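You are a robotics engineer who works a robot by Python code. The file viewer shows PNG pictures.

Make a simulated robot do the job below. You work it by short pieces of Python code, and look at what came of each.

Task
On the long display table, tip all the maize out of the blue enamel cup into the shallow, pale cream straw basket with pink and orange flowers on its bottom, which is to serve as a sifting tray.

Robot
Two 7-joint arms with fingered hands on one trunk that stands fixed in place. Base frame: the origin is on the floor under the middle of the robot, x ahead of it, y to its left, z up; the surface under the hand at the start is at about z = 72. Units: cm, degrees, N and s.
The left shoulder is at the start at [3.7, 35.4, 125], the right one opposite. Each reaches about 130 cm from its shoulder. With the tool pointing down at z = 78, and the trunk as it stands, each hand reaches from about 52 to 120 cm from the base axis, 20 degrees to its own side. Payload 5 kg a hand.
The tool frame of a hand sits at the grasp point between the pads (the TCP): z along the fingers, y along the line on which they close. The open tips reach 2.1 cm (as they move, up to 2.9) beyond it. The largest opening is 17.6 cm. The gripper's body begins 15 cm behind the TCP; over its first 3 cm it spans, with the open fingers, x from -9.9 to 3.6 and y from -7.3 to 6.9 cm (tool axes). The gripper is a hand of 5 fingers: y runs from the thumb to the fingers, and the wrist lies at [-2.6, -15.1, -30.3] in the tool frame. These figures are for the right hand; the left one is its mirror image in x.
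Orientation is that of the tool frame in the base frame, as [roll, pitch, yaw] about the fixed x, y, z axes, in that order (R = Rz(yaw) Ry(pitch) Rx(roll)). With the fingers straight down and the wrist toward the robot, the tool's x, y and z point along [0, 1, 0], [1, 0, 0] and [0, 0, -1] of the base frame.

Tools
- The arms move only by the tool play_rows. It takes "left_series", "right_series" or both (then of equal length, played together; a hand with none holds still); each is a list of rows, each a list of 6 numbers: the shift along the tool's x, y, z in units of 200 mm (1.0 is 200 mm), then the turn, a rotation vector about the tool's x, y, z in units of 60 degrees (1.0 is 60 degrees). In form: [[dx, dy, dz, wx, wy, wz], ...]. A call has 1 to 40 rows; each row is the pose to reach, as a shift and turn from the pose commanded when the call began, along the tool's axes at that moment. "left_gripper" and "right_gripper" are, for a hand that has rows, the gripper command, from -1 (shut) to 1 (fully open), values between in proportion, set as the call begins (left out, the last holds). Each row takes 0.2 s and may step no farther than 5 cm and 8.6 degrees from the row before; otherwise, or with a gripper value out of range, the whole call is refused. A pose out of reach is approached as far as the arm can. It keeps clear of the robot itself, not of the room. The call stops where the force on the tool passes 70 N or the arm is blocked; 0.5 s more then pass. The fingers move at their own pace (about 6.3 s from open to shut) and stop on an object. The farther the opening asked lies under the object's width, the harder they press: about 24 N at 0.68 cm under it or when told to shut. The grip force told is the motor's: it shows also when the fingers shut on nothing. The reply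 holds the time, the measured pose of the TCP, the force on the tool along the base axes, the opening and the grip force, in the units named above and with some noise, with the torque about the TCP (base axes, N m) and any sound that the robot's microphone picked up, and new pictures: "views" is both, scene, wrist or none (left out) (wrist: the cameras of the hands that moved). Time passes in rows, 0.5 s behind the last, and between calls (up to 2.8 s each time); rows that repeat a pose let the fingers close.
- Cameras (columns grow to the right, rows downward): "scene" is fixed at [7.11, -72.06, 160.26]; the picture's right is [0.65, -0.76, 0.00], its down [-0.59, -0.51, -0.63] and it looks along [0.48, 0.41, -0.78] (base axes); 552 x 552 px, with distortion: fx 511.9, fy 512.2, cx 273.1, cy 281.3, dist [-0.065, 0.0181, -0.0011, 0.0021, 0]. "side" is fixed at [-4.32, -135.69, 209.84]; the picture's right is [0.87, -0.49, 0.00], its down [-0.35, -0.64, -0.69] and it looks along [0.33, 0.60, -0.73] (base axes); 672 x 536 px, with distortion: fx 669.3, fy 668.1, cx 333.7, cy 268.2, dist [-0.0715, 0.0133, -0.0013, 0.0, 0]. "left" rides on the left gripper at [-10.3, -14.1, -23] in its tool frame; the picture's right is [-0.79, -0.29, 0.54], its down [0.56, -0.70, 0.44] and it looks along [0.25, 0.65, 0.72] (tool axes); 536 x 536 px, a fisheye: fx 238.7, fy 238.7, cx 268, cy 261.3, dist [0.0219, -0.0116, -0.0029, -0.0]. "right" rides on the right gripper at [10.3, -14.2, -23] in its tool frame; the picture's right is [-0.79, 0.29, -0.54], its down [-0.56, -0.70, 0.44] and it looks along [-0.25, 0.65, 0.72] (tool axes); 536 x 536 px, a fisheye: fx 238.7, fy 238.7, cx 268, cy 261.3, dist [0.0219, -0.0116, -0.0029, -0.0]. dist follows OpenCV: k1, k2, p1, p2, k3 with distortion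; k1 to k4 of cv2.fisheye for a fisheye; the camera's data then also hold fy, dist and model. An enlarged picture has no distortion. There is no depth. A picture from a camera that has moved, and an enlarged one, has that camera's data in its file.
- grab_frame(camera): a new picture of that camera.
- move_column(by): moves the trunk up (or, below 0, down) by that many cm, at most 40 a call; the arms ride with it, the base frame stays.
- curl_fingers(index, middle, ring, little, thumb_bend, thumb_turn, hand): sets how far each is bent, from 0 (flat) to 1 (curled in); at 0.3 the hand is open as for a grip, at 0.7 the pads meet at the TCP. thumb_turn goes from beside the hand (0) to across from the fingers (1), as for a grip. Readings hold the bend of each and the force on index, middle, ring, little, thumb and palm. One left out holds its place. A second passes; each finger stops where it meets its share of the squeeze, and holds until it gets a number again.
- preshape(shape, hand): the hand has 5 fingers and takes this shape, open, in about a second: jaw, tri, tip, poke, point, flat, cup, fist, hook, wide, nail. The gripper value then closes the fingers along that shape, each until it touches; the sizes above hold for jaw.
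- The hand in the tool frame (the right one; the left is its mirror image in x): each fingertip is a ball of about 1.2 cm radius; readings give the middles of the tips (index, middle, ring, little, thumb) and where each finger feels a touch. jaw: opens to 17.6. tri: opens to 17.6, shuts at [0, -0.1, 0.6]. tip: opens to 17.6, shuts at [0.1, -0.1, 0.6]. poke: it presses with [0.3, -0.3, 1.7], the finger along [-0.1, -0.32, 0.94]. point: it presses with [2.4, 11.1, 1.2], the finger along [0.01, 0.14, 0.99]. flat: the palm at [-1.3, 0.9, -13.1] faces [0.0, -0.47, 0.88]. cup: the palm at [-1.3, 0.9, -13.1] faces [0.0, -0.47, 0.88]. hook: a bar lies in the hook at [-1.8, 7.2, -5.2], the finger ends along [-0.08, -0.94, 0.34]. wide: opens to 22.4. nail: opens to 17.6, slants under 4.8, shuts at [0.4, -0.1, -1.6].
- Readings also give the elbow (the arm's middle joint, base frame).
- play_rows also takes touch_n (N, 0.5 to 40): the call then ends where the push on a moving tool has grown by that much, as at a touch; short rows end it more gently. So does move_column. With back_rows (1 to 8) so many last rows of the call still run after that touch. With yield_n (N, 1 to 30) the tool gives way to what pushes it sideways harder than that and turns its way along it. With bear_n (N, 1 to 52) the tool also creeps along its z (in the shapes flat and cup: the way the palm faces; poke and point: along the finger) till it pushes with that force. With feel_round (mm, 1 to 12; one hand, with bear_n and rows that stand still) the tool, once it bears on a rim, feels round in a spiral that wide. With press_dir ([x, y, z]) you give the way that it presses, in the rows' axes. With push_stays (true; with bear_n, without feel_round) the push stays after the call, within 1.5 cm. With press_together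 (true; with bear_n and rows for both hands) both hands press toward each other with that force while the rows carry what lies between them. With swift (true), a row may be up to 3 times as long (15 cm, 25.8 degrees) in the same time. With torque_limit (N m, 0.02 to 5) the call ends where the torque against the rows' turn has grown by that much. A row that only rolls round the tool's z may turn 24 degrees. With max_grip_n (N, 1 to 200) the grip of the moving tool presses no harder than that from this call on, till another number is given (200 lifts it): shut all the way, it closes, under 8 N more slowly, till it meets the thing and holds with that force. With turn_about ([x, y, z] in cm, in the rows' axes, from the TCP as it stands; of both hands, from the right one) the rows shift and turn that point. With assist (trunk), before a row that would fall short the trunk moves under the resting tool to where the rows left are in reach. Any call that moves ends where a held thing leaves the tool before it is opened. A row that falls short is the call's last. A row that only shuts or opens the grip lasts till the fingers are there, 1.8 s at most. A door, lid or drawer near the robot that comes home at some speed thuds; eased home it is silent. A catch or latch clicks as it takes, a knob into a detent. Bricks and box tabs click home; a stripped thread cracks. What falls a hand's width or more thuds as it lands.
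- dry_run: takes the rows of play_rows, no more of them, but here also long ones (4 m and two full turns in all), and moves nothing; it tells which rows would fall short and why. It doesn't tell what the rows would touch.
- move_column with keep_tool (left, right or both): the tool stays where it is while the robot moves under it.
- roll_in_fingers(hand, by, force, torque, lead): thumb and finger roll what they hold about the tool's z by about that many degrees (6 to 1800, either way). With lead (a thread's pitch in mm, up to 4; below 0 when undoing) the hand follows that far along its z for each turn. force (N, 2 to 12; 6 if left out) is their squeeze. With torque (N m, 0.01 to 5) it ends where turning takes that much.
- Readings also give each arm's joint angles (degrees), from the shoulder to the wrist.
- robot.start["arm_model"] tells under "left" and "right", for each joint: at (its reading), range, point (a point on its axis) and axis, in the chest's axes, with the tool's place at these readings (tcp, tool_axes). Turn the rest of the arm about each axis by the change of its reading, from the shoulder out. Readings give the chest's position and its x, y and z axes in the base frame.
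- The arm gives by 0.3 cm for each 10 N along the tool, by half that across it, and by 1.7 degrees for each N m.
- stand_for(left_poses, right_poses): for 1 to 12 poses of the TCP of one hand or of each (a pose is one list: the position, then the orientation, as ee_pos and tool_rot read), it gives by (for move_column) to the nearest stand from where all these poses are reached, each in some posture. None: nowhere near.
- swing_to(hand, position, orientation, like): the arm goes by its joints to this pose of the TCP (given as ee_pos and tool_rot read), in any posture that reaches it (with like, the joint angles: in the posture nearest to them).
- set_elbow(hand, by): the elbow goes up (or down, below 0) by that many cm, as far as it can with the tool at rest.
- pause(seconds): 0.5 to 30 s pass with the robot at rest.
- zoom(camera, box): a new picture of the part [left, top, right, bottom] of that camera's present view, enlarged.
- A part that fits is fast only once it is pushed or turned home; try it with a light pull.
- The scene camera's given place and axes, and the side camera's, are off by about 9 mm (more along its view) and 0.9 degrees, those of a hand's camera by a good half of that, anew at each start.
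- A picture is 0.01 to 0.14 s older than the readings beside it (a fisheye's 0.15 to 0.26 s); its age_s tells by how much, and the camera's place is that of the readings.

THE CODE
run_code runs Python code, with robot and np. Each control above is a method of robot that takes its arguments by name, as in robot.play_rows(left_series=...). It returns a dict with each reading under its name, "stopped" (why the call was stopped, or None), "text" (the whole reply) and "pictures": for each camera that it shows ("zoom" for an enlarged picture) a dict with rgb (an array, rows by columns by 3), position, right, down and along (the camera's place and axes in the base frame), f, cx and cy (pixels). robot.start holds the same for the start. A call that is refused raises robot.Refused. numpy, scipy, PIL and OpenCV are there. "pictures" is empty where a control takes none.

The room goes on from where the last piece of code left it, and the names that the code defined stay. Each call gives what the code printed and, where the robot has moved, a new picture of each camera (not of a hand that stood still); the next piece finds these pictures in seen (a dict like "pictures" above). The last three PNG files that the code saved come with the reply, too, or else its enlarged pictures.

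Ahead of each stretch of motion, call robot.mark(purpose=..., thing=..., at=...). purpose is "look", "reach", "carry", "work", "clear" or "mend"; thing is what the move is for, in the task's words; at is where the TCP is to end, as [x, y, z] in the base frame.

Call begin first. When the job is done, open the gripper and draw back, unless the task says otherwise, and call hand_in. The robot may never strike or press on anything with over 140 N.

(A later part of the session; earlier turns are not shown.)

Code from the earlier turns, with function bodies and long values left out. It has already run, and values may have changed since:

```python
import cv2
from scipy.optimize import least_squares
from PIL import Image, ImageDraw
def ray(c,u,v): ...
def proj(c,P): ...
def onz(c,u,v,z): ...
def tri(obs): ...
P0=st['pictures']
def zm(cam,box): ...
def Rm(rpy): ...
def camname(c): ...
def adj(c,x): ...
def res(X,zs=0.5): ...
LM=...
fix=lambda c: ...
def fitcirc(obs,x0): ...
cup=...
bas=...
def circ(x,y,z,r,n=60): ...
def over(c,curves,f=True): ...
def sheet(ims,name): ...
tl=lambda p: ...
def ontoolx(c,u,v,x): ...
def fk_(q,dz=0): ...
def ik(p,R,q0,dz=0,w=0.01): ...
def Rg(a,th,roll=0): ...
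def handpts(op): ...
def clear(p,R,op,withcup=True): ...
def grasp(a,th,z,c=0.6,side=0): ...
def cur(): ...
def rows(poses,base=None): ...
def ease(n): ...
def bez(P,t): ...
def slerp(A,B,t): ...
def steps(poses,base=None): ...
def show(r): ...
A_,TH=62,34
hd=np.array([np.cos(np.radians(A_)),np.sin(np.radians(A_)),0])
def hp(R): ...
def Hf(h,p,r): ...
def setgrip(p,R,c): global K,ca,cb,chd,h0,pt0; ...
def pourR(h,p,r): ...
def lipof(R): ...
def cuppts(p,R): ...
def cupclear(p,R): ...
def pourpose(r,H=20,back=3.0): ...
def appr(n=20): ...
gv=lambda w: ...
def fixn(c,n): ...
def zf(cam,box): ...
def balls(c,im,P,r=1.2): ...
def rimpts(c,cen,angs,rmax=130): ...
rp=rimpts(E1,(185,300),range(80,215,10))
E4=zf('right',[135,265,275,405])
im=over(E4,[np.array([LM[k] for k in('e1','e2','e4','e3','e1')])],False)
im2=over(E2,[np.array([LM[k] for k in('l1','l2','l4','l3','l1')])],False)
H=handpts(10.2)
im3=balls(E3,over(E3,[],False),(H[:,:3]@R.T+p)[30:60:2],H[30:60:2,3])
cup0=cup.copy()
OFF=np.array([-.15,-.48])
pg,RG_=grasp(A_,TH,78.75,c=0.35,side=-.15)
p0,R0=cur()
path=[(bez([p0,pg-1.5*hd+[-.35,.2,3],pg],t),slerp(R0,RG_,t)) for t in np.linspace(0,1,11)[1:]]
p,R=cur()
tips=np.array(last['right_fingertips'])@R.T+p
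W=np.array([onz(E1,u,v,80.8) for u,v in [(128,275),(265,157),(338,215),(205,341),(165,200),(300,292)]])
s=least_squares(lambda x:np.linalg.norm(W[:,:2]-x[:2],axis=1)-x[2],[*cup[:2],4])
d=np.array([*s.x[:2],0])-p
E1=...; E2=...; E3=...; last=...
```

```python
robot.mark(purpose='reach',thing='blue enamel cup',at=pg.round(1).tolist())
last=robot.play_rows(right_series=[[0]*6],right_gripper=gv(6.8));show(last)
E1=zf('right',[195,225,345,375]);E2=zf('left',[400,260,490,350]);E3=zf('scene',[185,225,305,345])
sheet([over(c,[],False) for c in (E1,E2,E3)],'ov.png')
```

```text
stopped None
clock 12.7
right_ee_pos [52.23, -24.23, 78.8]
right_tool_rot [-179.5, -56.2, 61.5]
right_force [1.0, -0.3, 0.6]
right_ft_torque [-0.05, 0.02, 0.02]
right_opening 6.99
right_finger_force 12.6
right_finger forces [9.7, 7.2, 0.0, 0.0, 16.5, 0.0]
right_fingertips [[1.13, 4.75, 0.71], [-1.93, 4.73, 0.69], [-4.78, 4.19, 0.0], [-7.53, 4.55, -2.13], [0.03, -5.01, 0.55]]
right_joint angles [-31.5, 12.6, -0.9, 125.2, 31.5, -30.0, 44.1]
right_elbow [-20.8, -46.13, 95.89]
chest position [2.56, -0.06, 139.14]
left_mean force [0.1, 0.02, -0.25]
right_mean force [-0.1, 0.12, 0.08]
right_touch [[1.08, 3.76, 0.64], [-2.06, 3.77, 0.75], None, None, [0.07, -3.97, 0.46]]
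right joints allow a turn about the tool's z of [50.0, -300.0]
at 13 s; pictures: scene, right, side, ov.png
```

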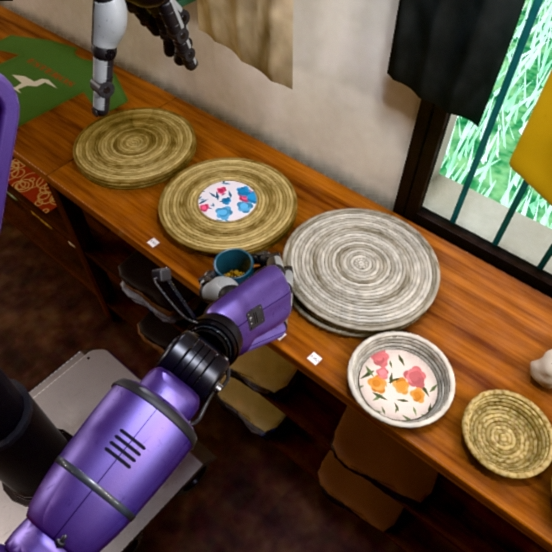

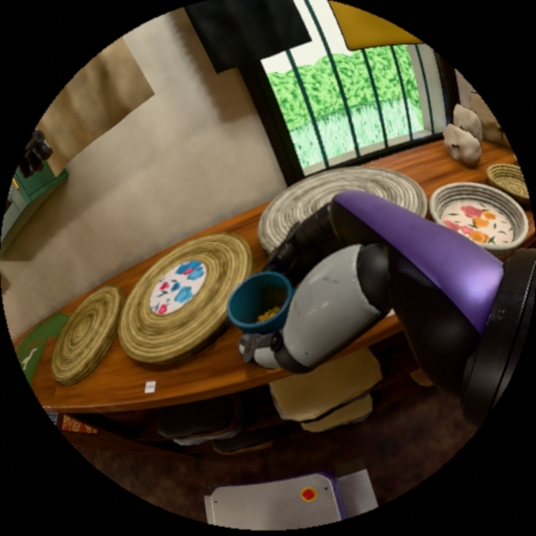

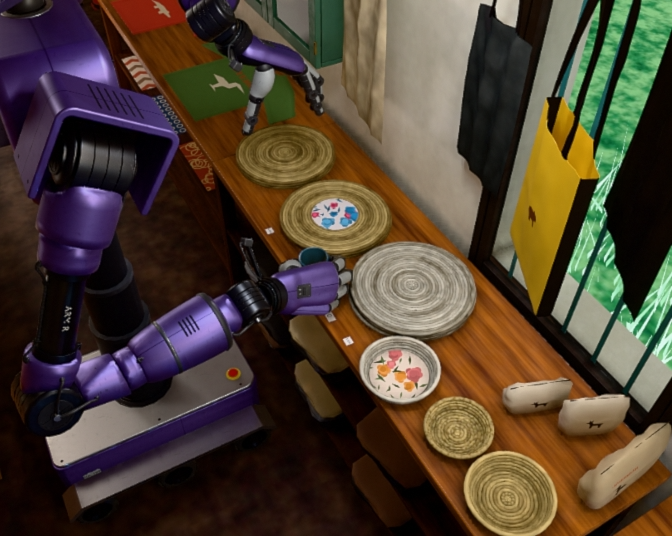

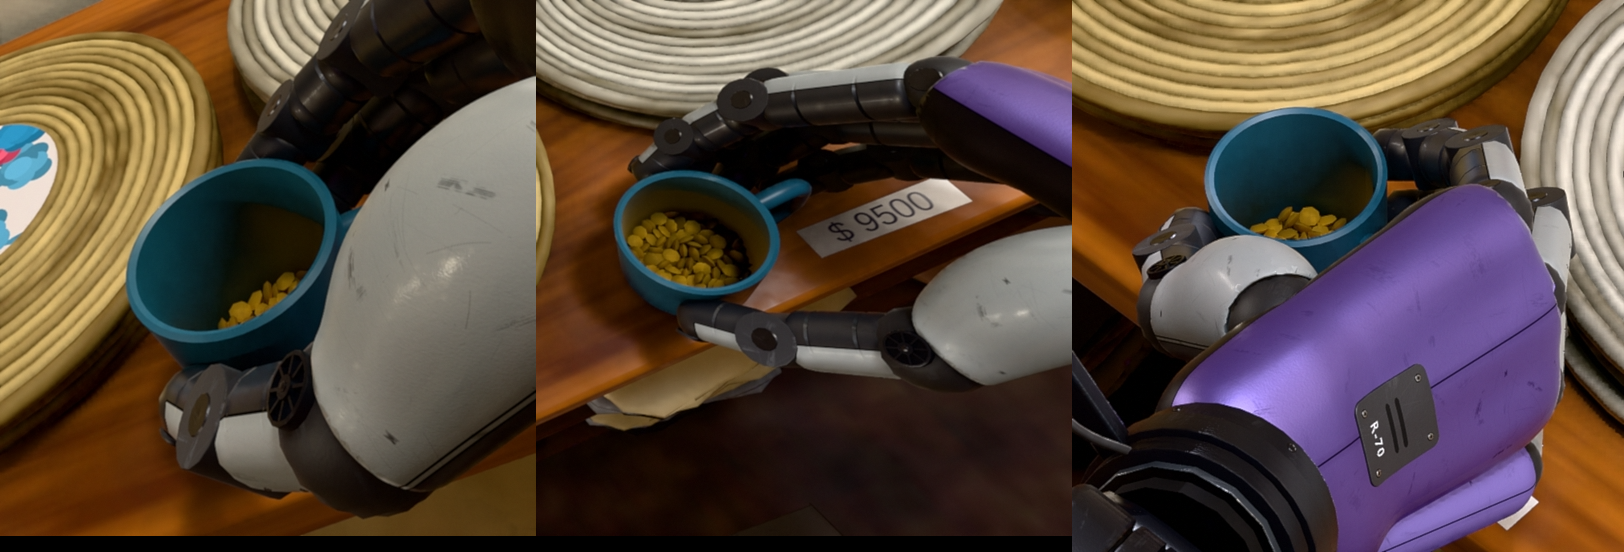

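```python
PG,RGm=cur();Egrip=E1
cc=PG+0.3*hd-0.1*RGm[:,1];print(cc)
setgrip(PG,RGm,cc)
bas0=bas.copy();bas[:2]=bas0[:2]+[0,-.3]
HH=15
pa,Ra=pourpose(55,HH)
def mkcarry(pa,n=24):
    L=[]
    for t in ease(n):
        u=max(0,(t-.45)/.55)**1.6
        L.append((bez([PG,PG+[-1,0,13],pa+[-8,22,4],pa],t),pourR(h0+(HH-h0)*t,pt0+(np.interp(55,[0,60],[pt0,22])-pt0)*u,55*u)))
    return L
carry=mkcarry(pa)
print(steps(carry))
for p,R in carry[::2]:print(p.round(1),clear(p,R,7.4,False),cupclear(p,R))
print(robot.dry_run(right_series=rows(carry+[pourpose(r,HH) for r in range(60,176,10)]))['text'])
```

```text
[ 52.28261709 -23.91803895  78.80048545]
(np.float64(3.72), np.float64(6.28))
[ 52.2 -24.2  79. ] {'table': 0.4, 'grey': 1.1, 'mat': 5.3, 'basket': 12.2, 'b2': 33.7} 0.2
[ 52.1 -24.3  80.2] {'table': 1.7, 'grey': 1.8, 'mat': 6.1, 'basket': 12.6, 'b2': 33.8} 1.4
[ 52.  -24.9  82.4] {'table': 3.9, 'grey': 2.9, 'mat': 8.0, 'basket': 13.1, 'b2': 33.6} 3.6
[ 51.8 -26.6  84.8] {'table': 6.3, 'grey': 3.7, 'mat': 10.7, 'basket': 13.4, 'b2': 32.6} 6.0
[ 51.9 -30.   87. ] {'table': 8.5, 'grey': 4.7, 'mat': 14.4, 'basket': 13.0, 'b2': 30.3} 8.2
[ 52.2 -35.1  88.5] {'table': 9.9, 'grey': 5.7, 'mat': 18.9, 'basket': 10.7, 'b2': 26.3} 9.7
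[ 52.9 -41.6  89. ] {'table': 11.0, 'grey': 6.9, 'mat': 23.7, 'basket': 7.6, 'b2': 21.4} 5.3
[ 54.1 -48.9  88.8] {'table': 12.1, 'grey': 8.1, 'mat': 28.9, 'basket': 8.1, 'b2': 17.5} 4.8
[ 55.6 -55.9  88.1] {'table': 12.8, 'grey': 10.0, 'mat': 34.6, 'basket': 8.8, 'b2': 13.3} 4.2
[ 57.2 -61.9  87.3] {'table': 11.4, 'grey': 11.8, 'mat': 39.7, 'basket': 7.4, 'b2': 10.7} 6.3
[ 58.6 -66.2  86.6] {'table': 10.3, 'grey': 12.7, 'mat': 43.0, 'basket': 6.3, 'b2': 10.2} 3.2
[ 59.4 -68.4  86.2] {'table': 9.8, 'grey': 13.4, 'mat': 44.7, 'basket': 5.8, 'b2': 7.8} 2.5
every row is in reach
right fingertips at the last pose, as now bent (base frame): [[58.6, -58.3, 79.0], [58.5, -57.7, 81.9], [57.5, -57.4, 84.8], [55.6, -55.7, 87.1], [54.6, -66.9, 81.7]]
at 13 s; pictures: scene, side
```

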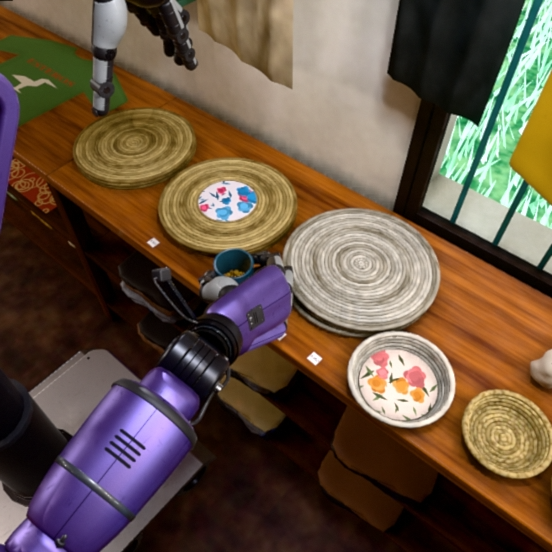

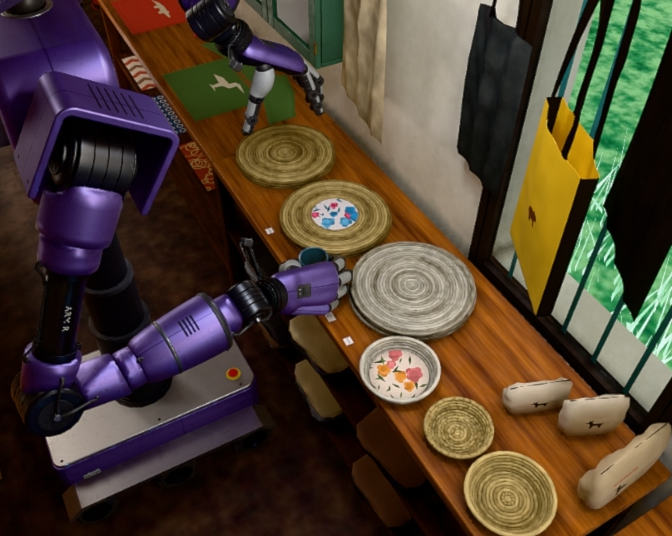

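```python
robot.mark(purpose='carry',thing='blue enamel cup',at=pa.round(1).tolist())
last=robot.play_rows(right_series=rows(carry),right_gripper=gv(6.3));show(last);print(pa)
def cupcurves():
    p,R=cur();W=cuppts(p,R);return [W[:25],W[225:250],circ(*bas),circ(bas[0],bas[1],72.8,7.3)]
def look():
    global E1,E2,E3,E4
    E1=zf('right',[195,225,345,375]);E2=zf('scene',[325,305,475,455]);E3=zf('side',[340,315,470,419])
    sheet([over(c,cupcurves(),False) for c in (E1,E2,E3)],'ov.png')
look()
```

```text
stopped None
clock 18.0
right_ee_pos [59.46, -68.66, 86.12]
right_tool_rot [150.0, -12.3, 99.4]
right_force [0.2, 0.8, -1.1]
right_ft_torque [0.02, 0.07, 0.06]
right_opening 6.75
right_finger_force 17.8
right_finger forces [9.7, 6.3, 0.1, 0.0, 16.6, 0.0]
right_fingertips [[1.02, 4.78, 0.67], [-2.04, 4.8, 0.73], [-4.85, 4.04, -0.05], [-7.56, 4.42, -2.07], [0.14, -5.02, 0.53]]
right_joint angles [-60.0, 73.9, 24.4, 106.6, 53.5, 11.5, 27.0]
right_elbow [-6.98, -83.89, 130.38]
chest position [2.56, -0.09, 139.17]
right_touch [[1.02, 3.8, 0.76], [-2.0, 3.83, 0.7], None, None, [0.18, -3.89, 0.64]]
right joints allow a turn about the tool's z of [290.0, -270.0]
[ 59.47248711 -68.72994138  86.15116993]
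at 18 s; pictures: scene, right, side, ov.png
```

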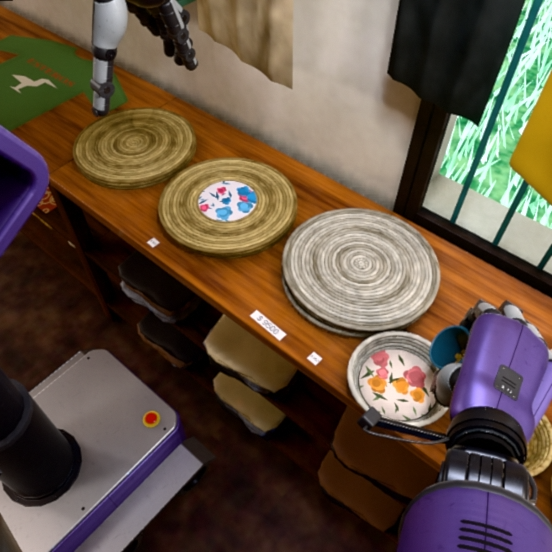

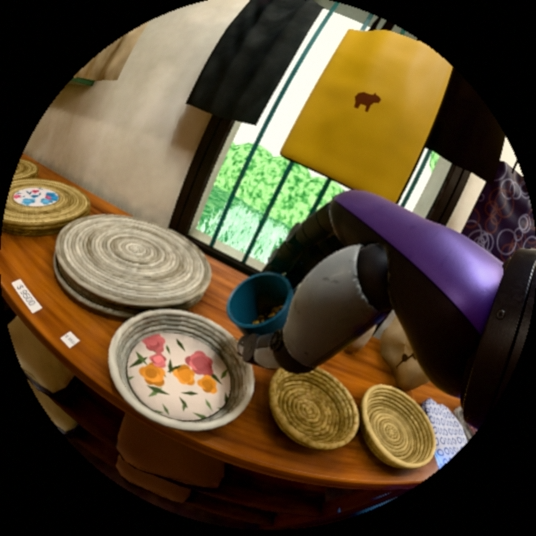

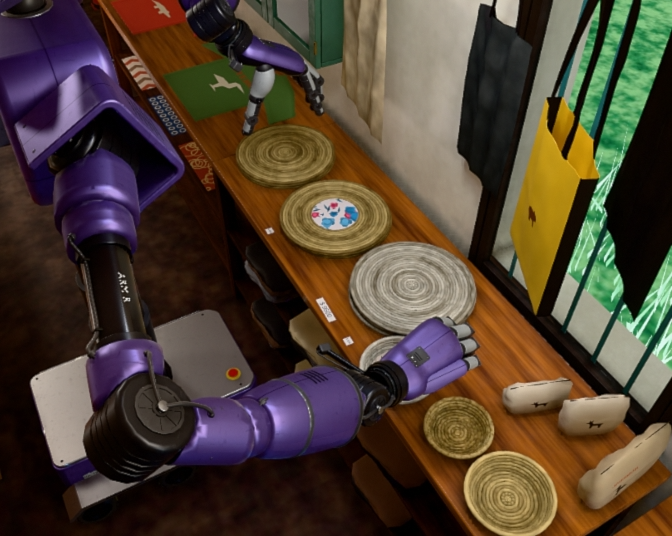

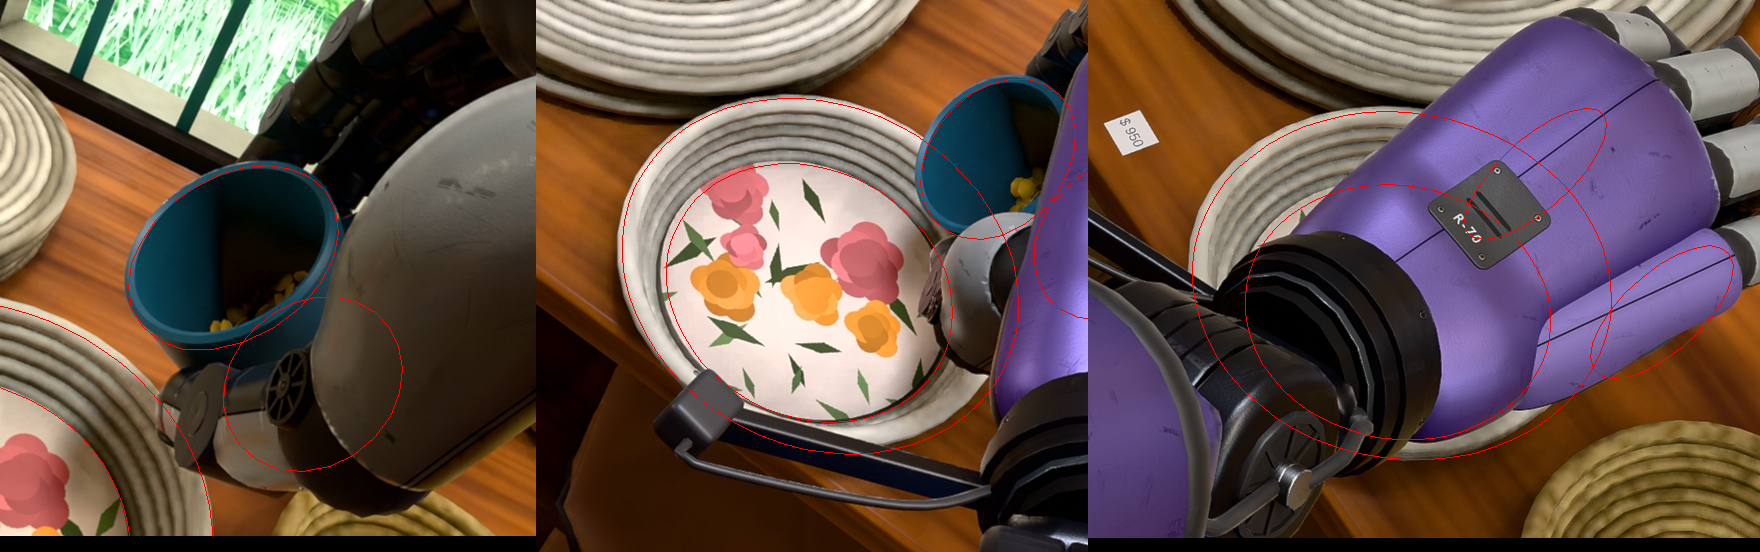

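```python
rs=[57,61,66,71,76,80,84,87.5,90.5]+list(np.arange(93,117.1,2))
path=[pourpose(r,HH) for r in rs];print(steps(path),len(path))
robot.mark(purpose='work',thing='maize into the flowered straw basket',at=path[-1][0].round(1).tolist())
last=robot.play_rows(right_series=rows(path));show(last);print(path[-1][0])
look()
```

```text
(np.float64(0.61), np.float64(5.1)) 22
stopped None
clock 22.9
right_ee_pos [58.53, -64.87, 81.51]
right_tool_rot [142.3, 47.7, 116.8]
right_force [0.1, 0.6, -1.6]
right_ft_torque [0.0, 0.05, -0.07]
right_opening 6.75
right_finger_force 17.3
right_finger forces [10.0, 6.6, 0.1, 0.1, 17.1, 0.0]
right_fingertips [[1.02, 4.78, 0.67], [-1.94, 4.8, 0.68], [-4.85, 4.04, -0.05], [-7.56, 4.42, -2.07], [0.14, -5.02, 0.53]]
right_joint angles [-41.1, 50.0, 10.5, 109.1, 18.2, 13.7, -21.9]
right_elbow [-16.1, -74.14, 113.23]
chest position [2.57, -0.1, 139.17]
right_touch [[0.99, 3.74, 0.69], [-1.96, 3.84, 0.68], None, None, [0.11, -3.93, 0.6]]
right joints allow a turn about the tool's z of [90.0, -50.0]
[ 58.35633041 -64.84923719  81.61429461]
at 23 s; pictures: scene, right, side, ov.png
```

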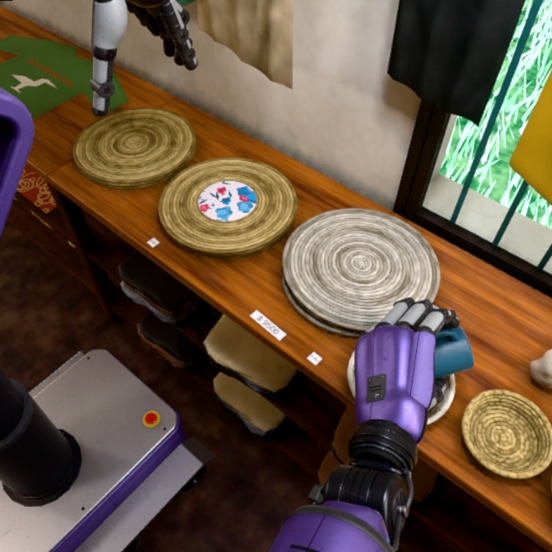

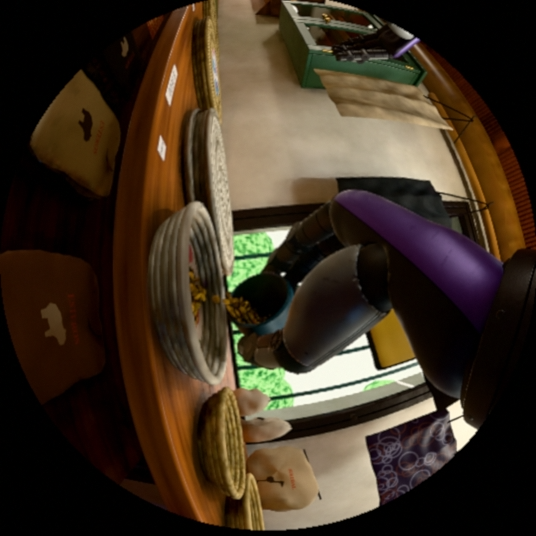

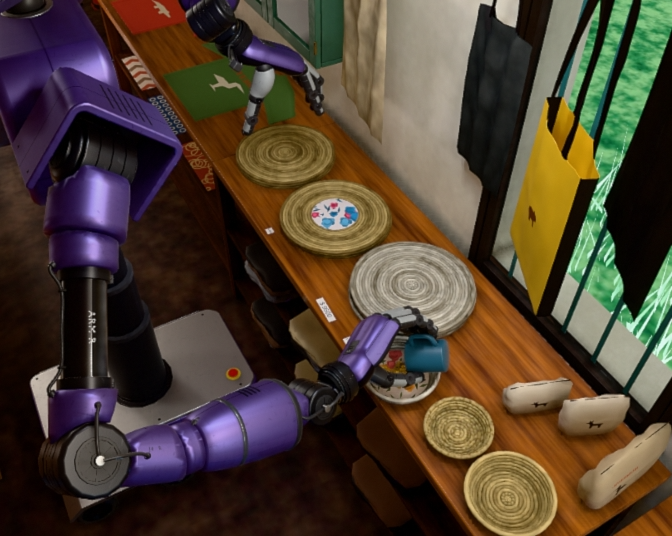

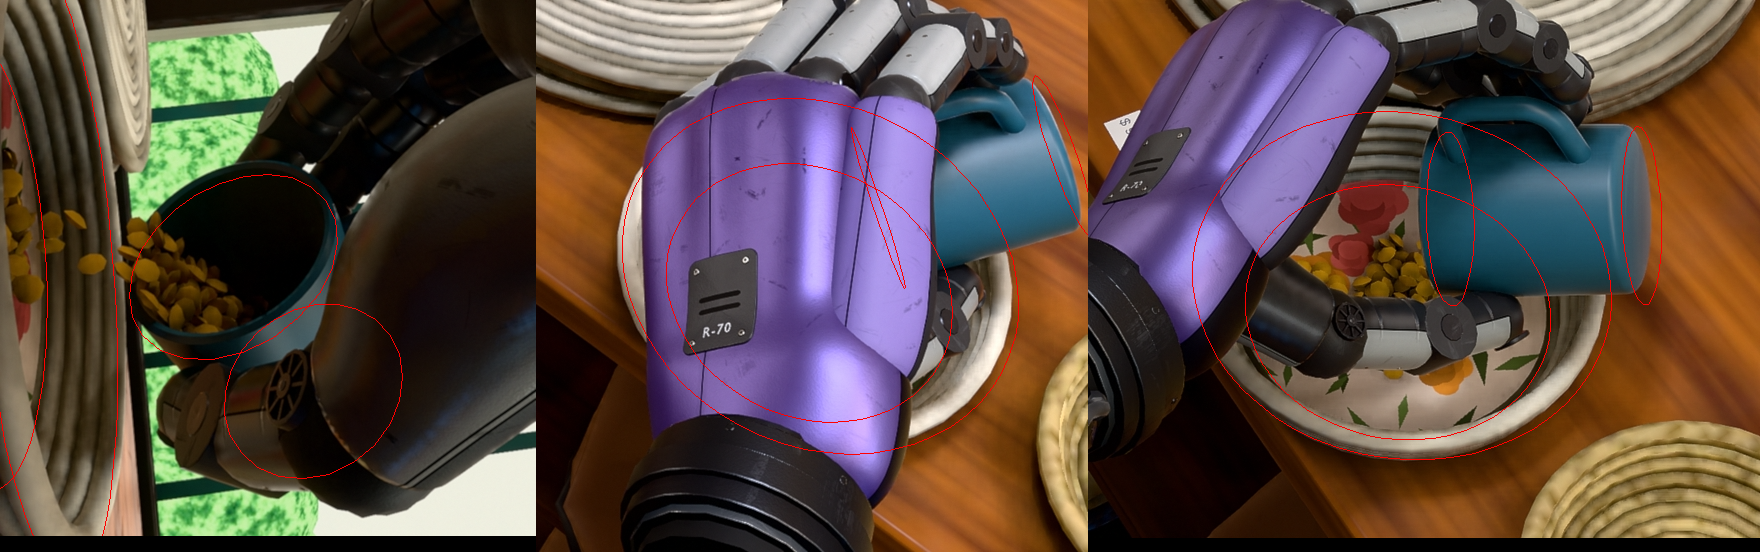

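```python
rs=list(np.arange(118.5,133,1.5))+[134,136.5,139,141.5,144,146,147.5,148]
path=[pourpose(r,HH) for r in rs];print(steps(path),len(path),clear(*path[-1],7.4,False))
robot.mark(purpose='work',thing='maize into the flowered straw basket',at=path[-1][0].round(1).tolist())
last=robot.play_rows(right_series=rows(path));show(last);print(path[-1][0],'tilt',np.degrees(np.arccos((cur()[1]@ca)[2])))
look()
F=zf('right',[220,262,302,344]);Image.fromarray((255*(F['rgb']/255.)**.45).astype('uint8')).save('in.png')
```

```text
(np.float64(0.28), np.float64(2.55)) 18 {'table': 7.3, 'grey': 4.8, 'mat': 32.3, 'basket': 3.3, 'b2': 6.7}
stopped None
clock 27.6
right_ee_pos [56.7, -62.89, 81.36]
right_tool_rot [151.7, 78.5, 129.2]
right_force [-0.4, -0.2, -1.1]
right_ft_torque [0.03, -0.03, 0.0]
right_opening 6.86
right_finger_force 19.1
right_finger forces [10.6, 7.8, 0.1, 0.1, 18.6, 0.1]
right_fingertips [[1.1, 4.63, 0.78], [-1.94, 4.8, 0.68], [-4.85, 4.04, -0.05], [-7.56, 4.42, -2.07], [0.05, -5.01, 0.47]]
right_joint angles [-39.0, 37.1, 10.1, 107.8, -0.3, 19.4, -44.8]
right_elbow [-19.98, -65.93, 106.55]
chest position [2.55, -0.09, 139.17]
right_touch [[1.19, 3.69, 0.74], [-1.91, 3.81, 0.69], None, None, [0.05, -3.92, 0.43]]
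right joints allow a turn about the tool's z of [160.0, -210.0]
[ 56.90884768 -62.98564774  81.32490907] tilt 135.81665402565136
at 28 s; pictures: scene, right, side, ov.png, in.png
```

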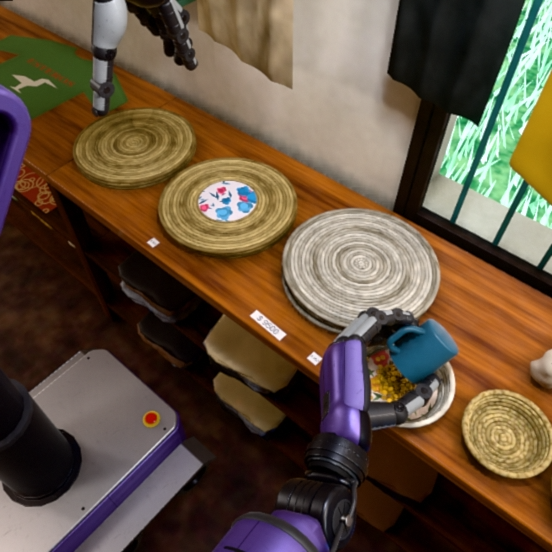

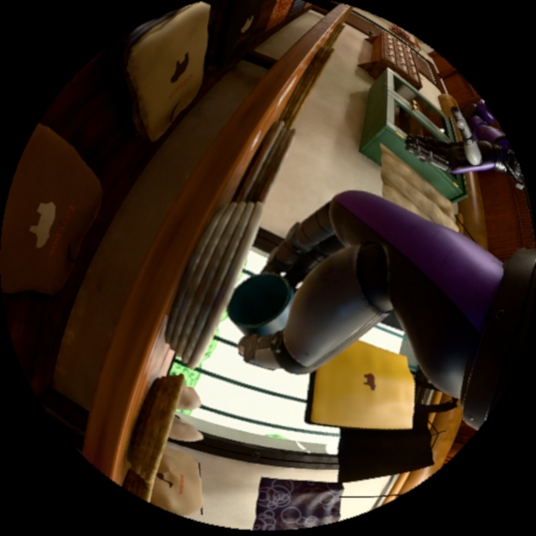

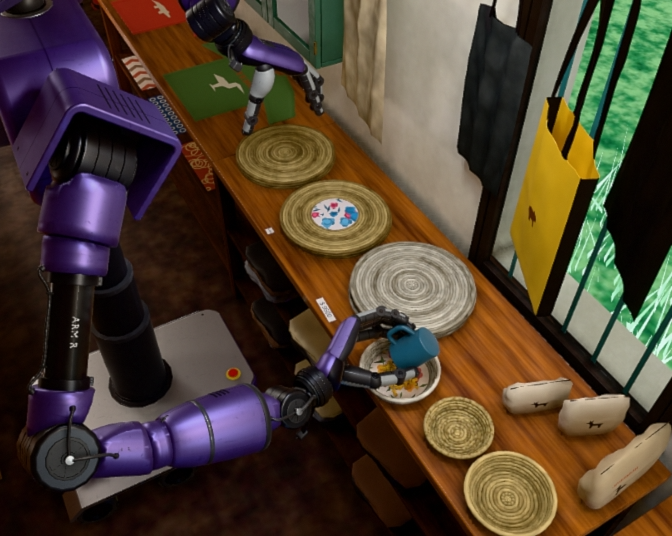

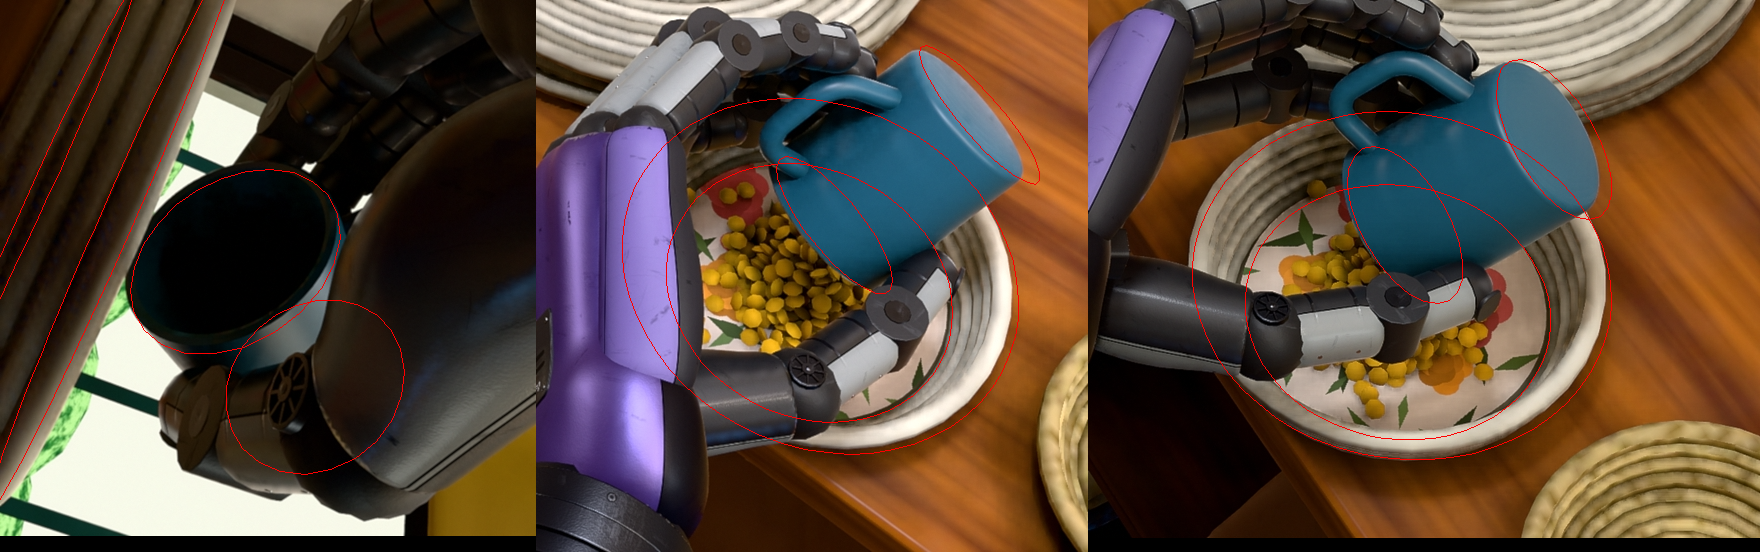

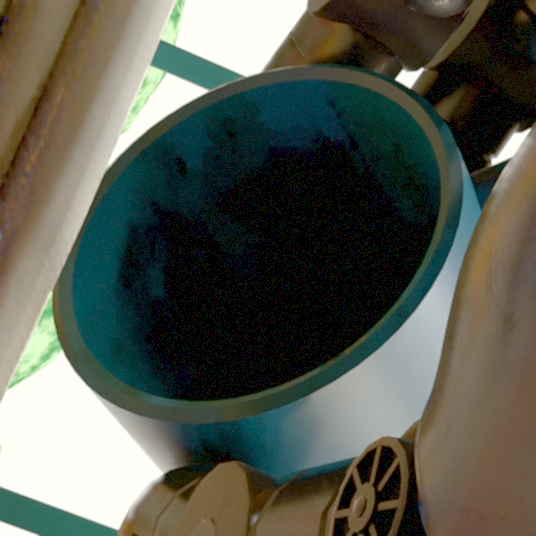

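```python
path=[]
for t in ease(19):
    p,R=pourpose(148+(55-148)*t,HH);path.append((p+np.array([-2.5*t,4.5*t,1.5*np.sin(np.pi*t/2)+.7*np.sin(np.pi*t)]),R))
print(steps(path),[cupclear(*x) for x in path],[min(clear(*x,7.4,False).values()) for x in path])
d=robot.dry_run(right_series=rows(path))['text'];print(d)
if 'every row is in reach' in d:
    robot.mark(purpose='carry',thing='blue enamel cup',at=PG.round(1).tolist())
    last=robot.play_rows(right_series=rows(path));show(last)
    p,R=cur();u,v=proj(P0['left'],p+R@(cb+8*ca))[0];print(u,v)
    Lf=robot.grab_frame(camera='left')['pictures']['left']
    im=Image.fromarray(Lf['rgb']).crop((int(u-40),int(v-40),int(u+40),int(v+40))).resize((536,536),Image.BICUBIC)
    F=zf('left',[int(u-16),int(v-20),int(min(u+16,535)),int(v+20)])
    sheet([im,Image.fromarray((255*(F['rgb']/255.)**.6).astype('uint8')),over(zf('scene',[325,305,475,455]),[],False)],'in.png')
```

```text
(np.float64(0.88), np.float64(7.83)) [4.1, 4.2, 4.3, 4.5, 4.7, 4.6, 4.4, 4.3, 3.8, 3.6, 3.6, 3.6, 3.7, 4.2, 4.8, 5.5, 5.5, 6.2, 6.2] [3.3, 3.3, 3.3, 3.2, 3.2, 3.1, 3.1, 3.0, 3.0, 3.1, 3.8, 4.5, 5.2, 5.8, 6.3, 6.7, 7.0, 7.1, 7.2]
every row is in reach
right fingertips at the last pose, as now bent (base frame): [[61.2, -62.8, 89.7], [61.8, -65.7, 89.1], [61.4, -68.7, 88.7], [61.1, -71.9, 90.1], [52.9, -64.4, 84.8]]
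stopped None
clock 32.0
right_ee_pos [57.05, -64.33, 87.78]
right_tool_rot [149.6, -11.7, 100.2]
right_force [-0.3, -0.5, -2.0]
right_ft_torque [0.04, -0.03, 0.0]
right_opening 6.87
right_finger_force 19.6
right_finger forces [10.8, 7.3, 0.0, 0.1, 18.4, 0.0]
right_fingertips [[1.1, 4.63, 0.78], [-1.94, 4.8, 0.68], [-4.85, 4.04, -0.05], [-7.56, 4.42, -2.07], [0.16, -4.96, 0.53]]
right_joint angles [-59.8, 67.3, 27.3, 114.2, 53.2, 4.9, 22.0]
right_elbow [-11.62, -82.18, 127.3]
chest position [2.56, -0.09, 139.17]
right_touch [[1.08, 3.65, 0.68], [-1.88, 3.79, 0.73], None, None, [0.07, -3.82, 0.51]]
right joints allow a turn about the tool's z of [120.0, -280.0]
530.5095922868785 179.2465664897077
at 32 s; pictures: scene, right, side, in.png
```

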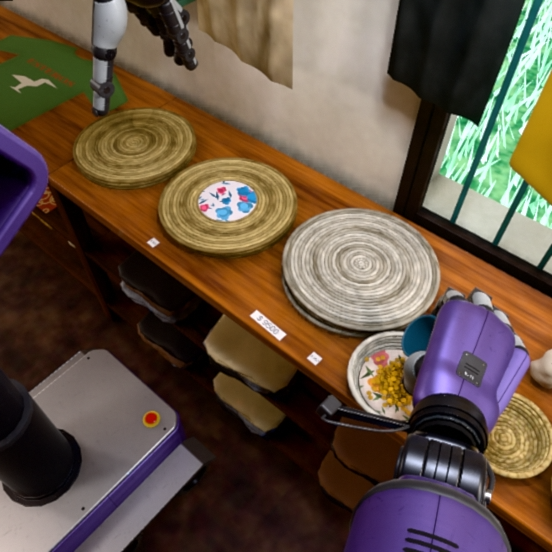

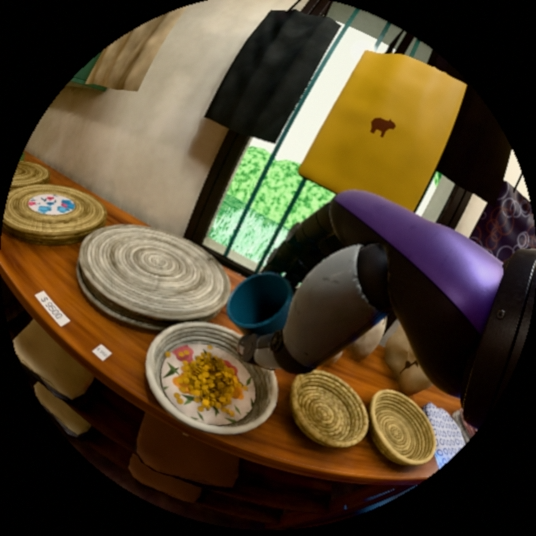

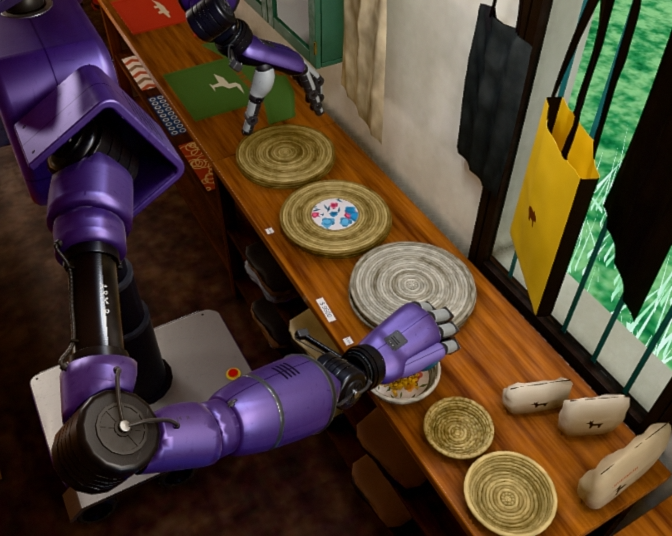

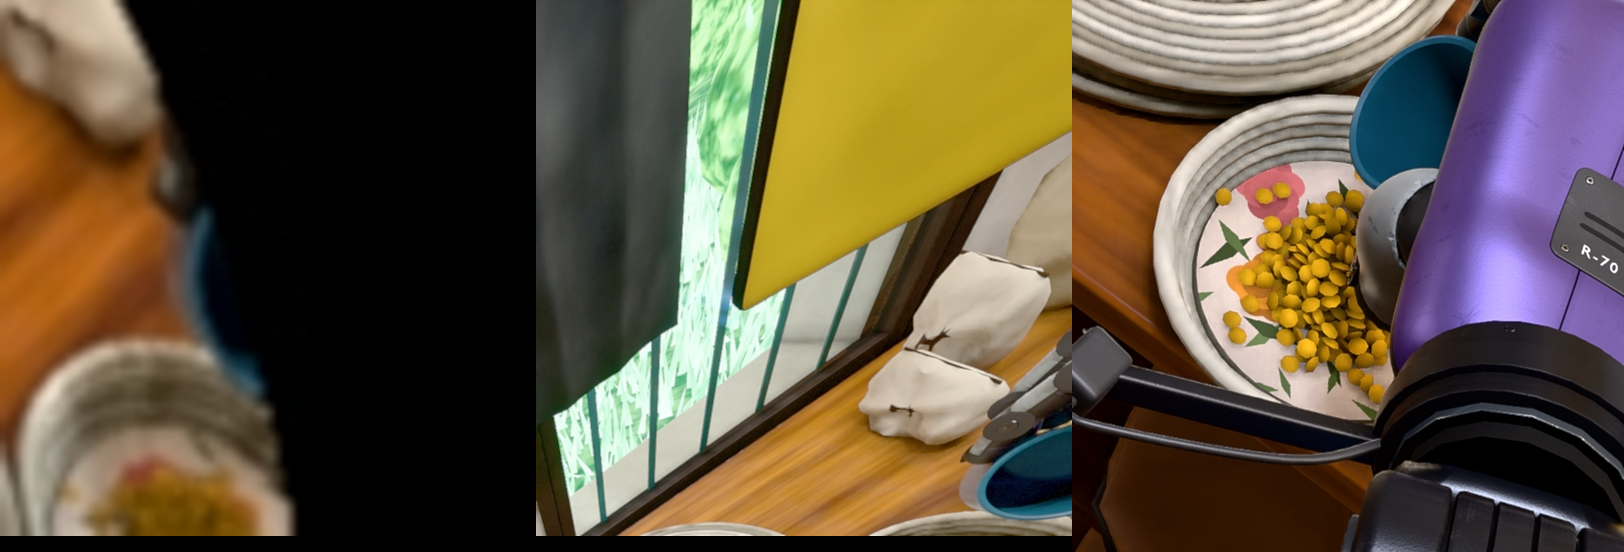

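```python
g=lambda c,k=.55:Image.fromarray((255*(c['rgb']/255.)**k).astype('uint8'))
F1=zf('right',[220,262,302,344]);F2=zf('left',[505,165,535,205]);F3=zf('left',[512,178,535,215])
a=g(F).crop((410,410,536,536)).resize((536,536),Image.BICUBIC)
sheet([g(F1),a,g(F2),g(F3)],'in.png')
```

```text
at 32 s; pictures: none, as the robot has not moved
```

View /workdir/runs/start0/in.png

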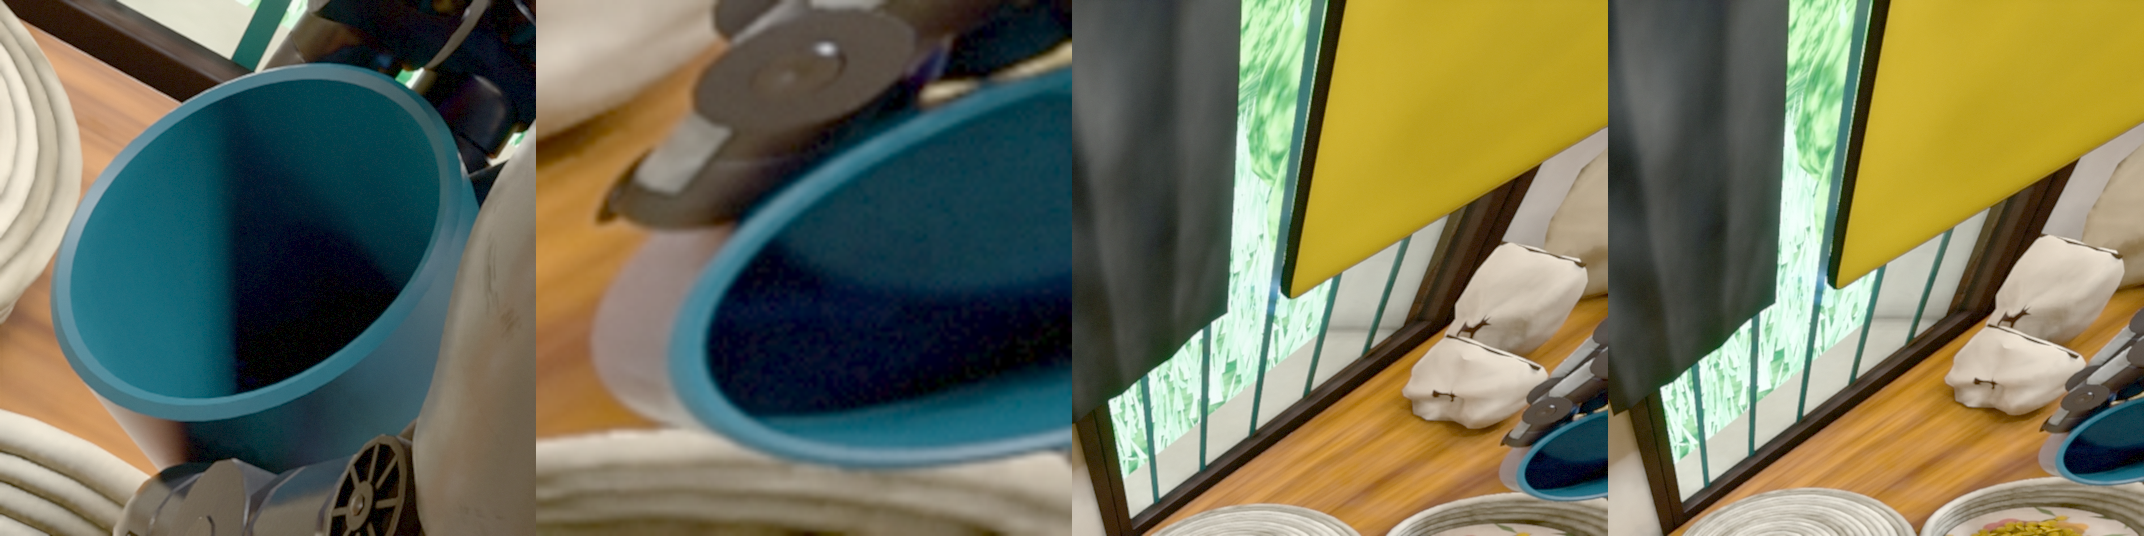

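```python
p0,R0=cur();PD=PG+[0.05,.7,0];pe=PD+[0,0,1.0]
path=[(bez([p0,p0+[-5,18,3],pe+[-.5,0,11],pe],t),slerp(R0,RGm,1-(1-min(1,t/.7))**1.4)) for t in ease(21)]
print(steps(path),[cupclear(*x) for x in path],[min(clear(*x,7.4,False).values()) for x in path])
d=robot.dry_run(right_series=rows(path))['text'];print(d)
if 'every row is in reach' in d:
    robot.mark(purpose='carry',thing='blue enamel cup',at=PD.round(1).tolist())
    last=robot.play_rows(right_series=rows(path));print(last['stopped'],last['right_ee_pos'],last['right_force'])
    p0,R0=cur()
    if last['stopped'] is None:
        path=[(p0+(PD+[0,0,-.3]-p0)*t,slerp(R0,RGm,2*t)) for t in np.linspace(0,1,9)[1:]]
        last=robot.play_rows(right_series=rows(path),touch_n=3);show(last)
    E1=zf('right',[195,225,345,375]);E2=zf('left',[400,270,480,350]);E3=zf('scene',[185,225,305,345])
    sheet([g(c,.7) for c in (E1,E2,E3)],'ov.png')
```

```text
(np.float64(3.87), np.float64(5.91)) [6.4, 7.2, 7.5, 7.7, 7.9, 5.1, 5.6, 5.3, 5.6, 5.6, 5.5, 9.1, 8.4, 7.3, 6.1, 4.8, 3.6, 2.6, 1.7, 1.2, 1.0] [7.4, 7.6, 7.9, 8.3, 8.8, 9.4, 10.1, 9.4, 8.8, 7.7, 6.6, 5.6, 4.7, 4.2, 3.7, 3.5, 3.1, 2.6, 2.0, 1.5, 1.3]
every row is in reach
right fingertips at the last pose, as now bent (base frame): [[57.1, -24.6, 80.4], [56.4, -26.1, 77.9], [54.7, -27.7, 75.9], [53.4, -30.7, 74.8], [48.2, -20.7, 79.8]]
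None [52.25, -23.39, 79.93] [0.0, -0.5, -1.8]
stopped stopped in row 8 (right hand): the force on the tool changed by as much as was asked; the commanded pose now lies on the row's line, as far along as the tool got
clock 38.9
right_ee_pos [52.39, -23.64, 78.87]
right_tool_rot [-179.1, -56.2, 61.0]
right_force [0.2, -1.1, -1.4]
right_ft_torque [0.01, -0.01, -0.03]
right_opening 6.87
right_finger_force 20.2
right_finger forces [10.4, 8.5, 0.1, 0.0, 19.1, 0.0]
right_fingertips [[0.97, 4.74, 0.72], [-1.86, 4.72, 0.75], [-4.85, 4.04, -0.05], [-7.56, 4.42, -2.07], [0.16, -4.96, 0.53]]
right_joint angles [-31.1, 14.0, -2.6, 125.1, 28.2, -29.2, 48.3]
right_elbow [-20.12, -47.32, 96.14]
chest position [2.55, -0.07, 139.19]
right_touch [[1.01, 3.71, 0.66], [-1.95, 3.74, 0.62], None, None, [0.07, -4.04, 0.42]]
right joints allow a turn about the tool's z of [50.0, -300.0]
stopped in row 8 (right hand) the force on the tool changed by as much as was asked; the commanded pose now lies on the row's line, as far along as the tool got
at 39 s; pictures: scene, right, side, ov.png
```

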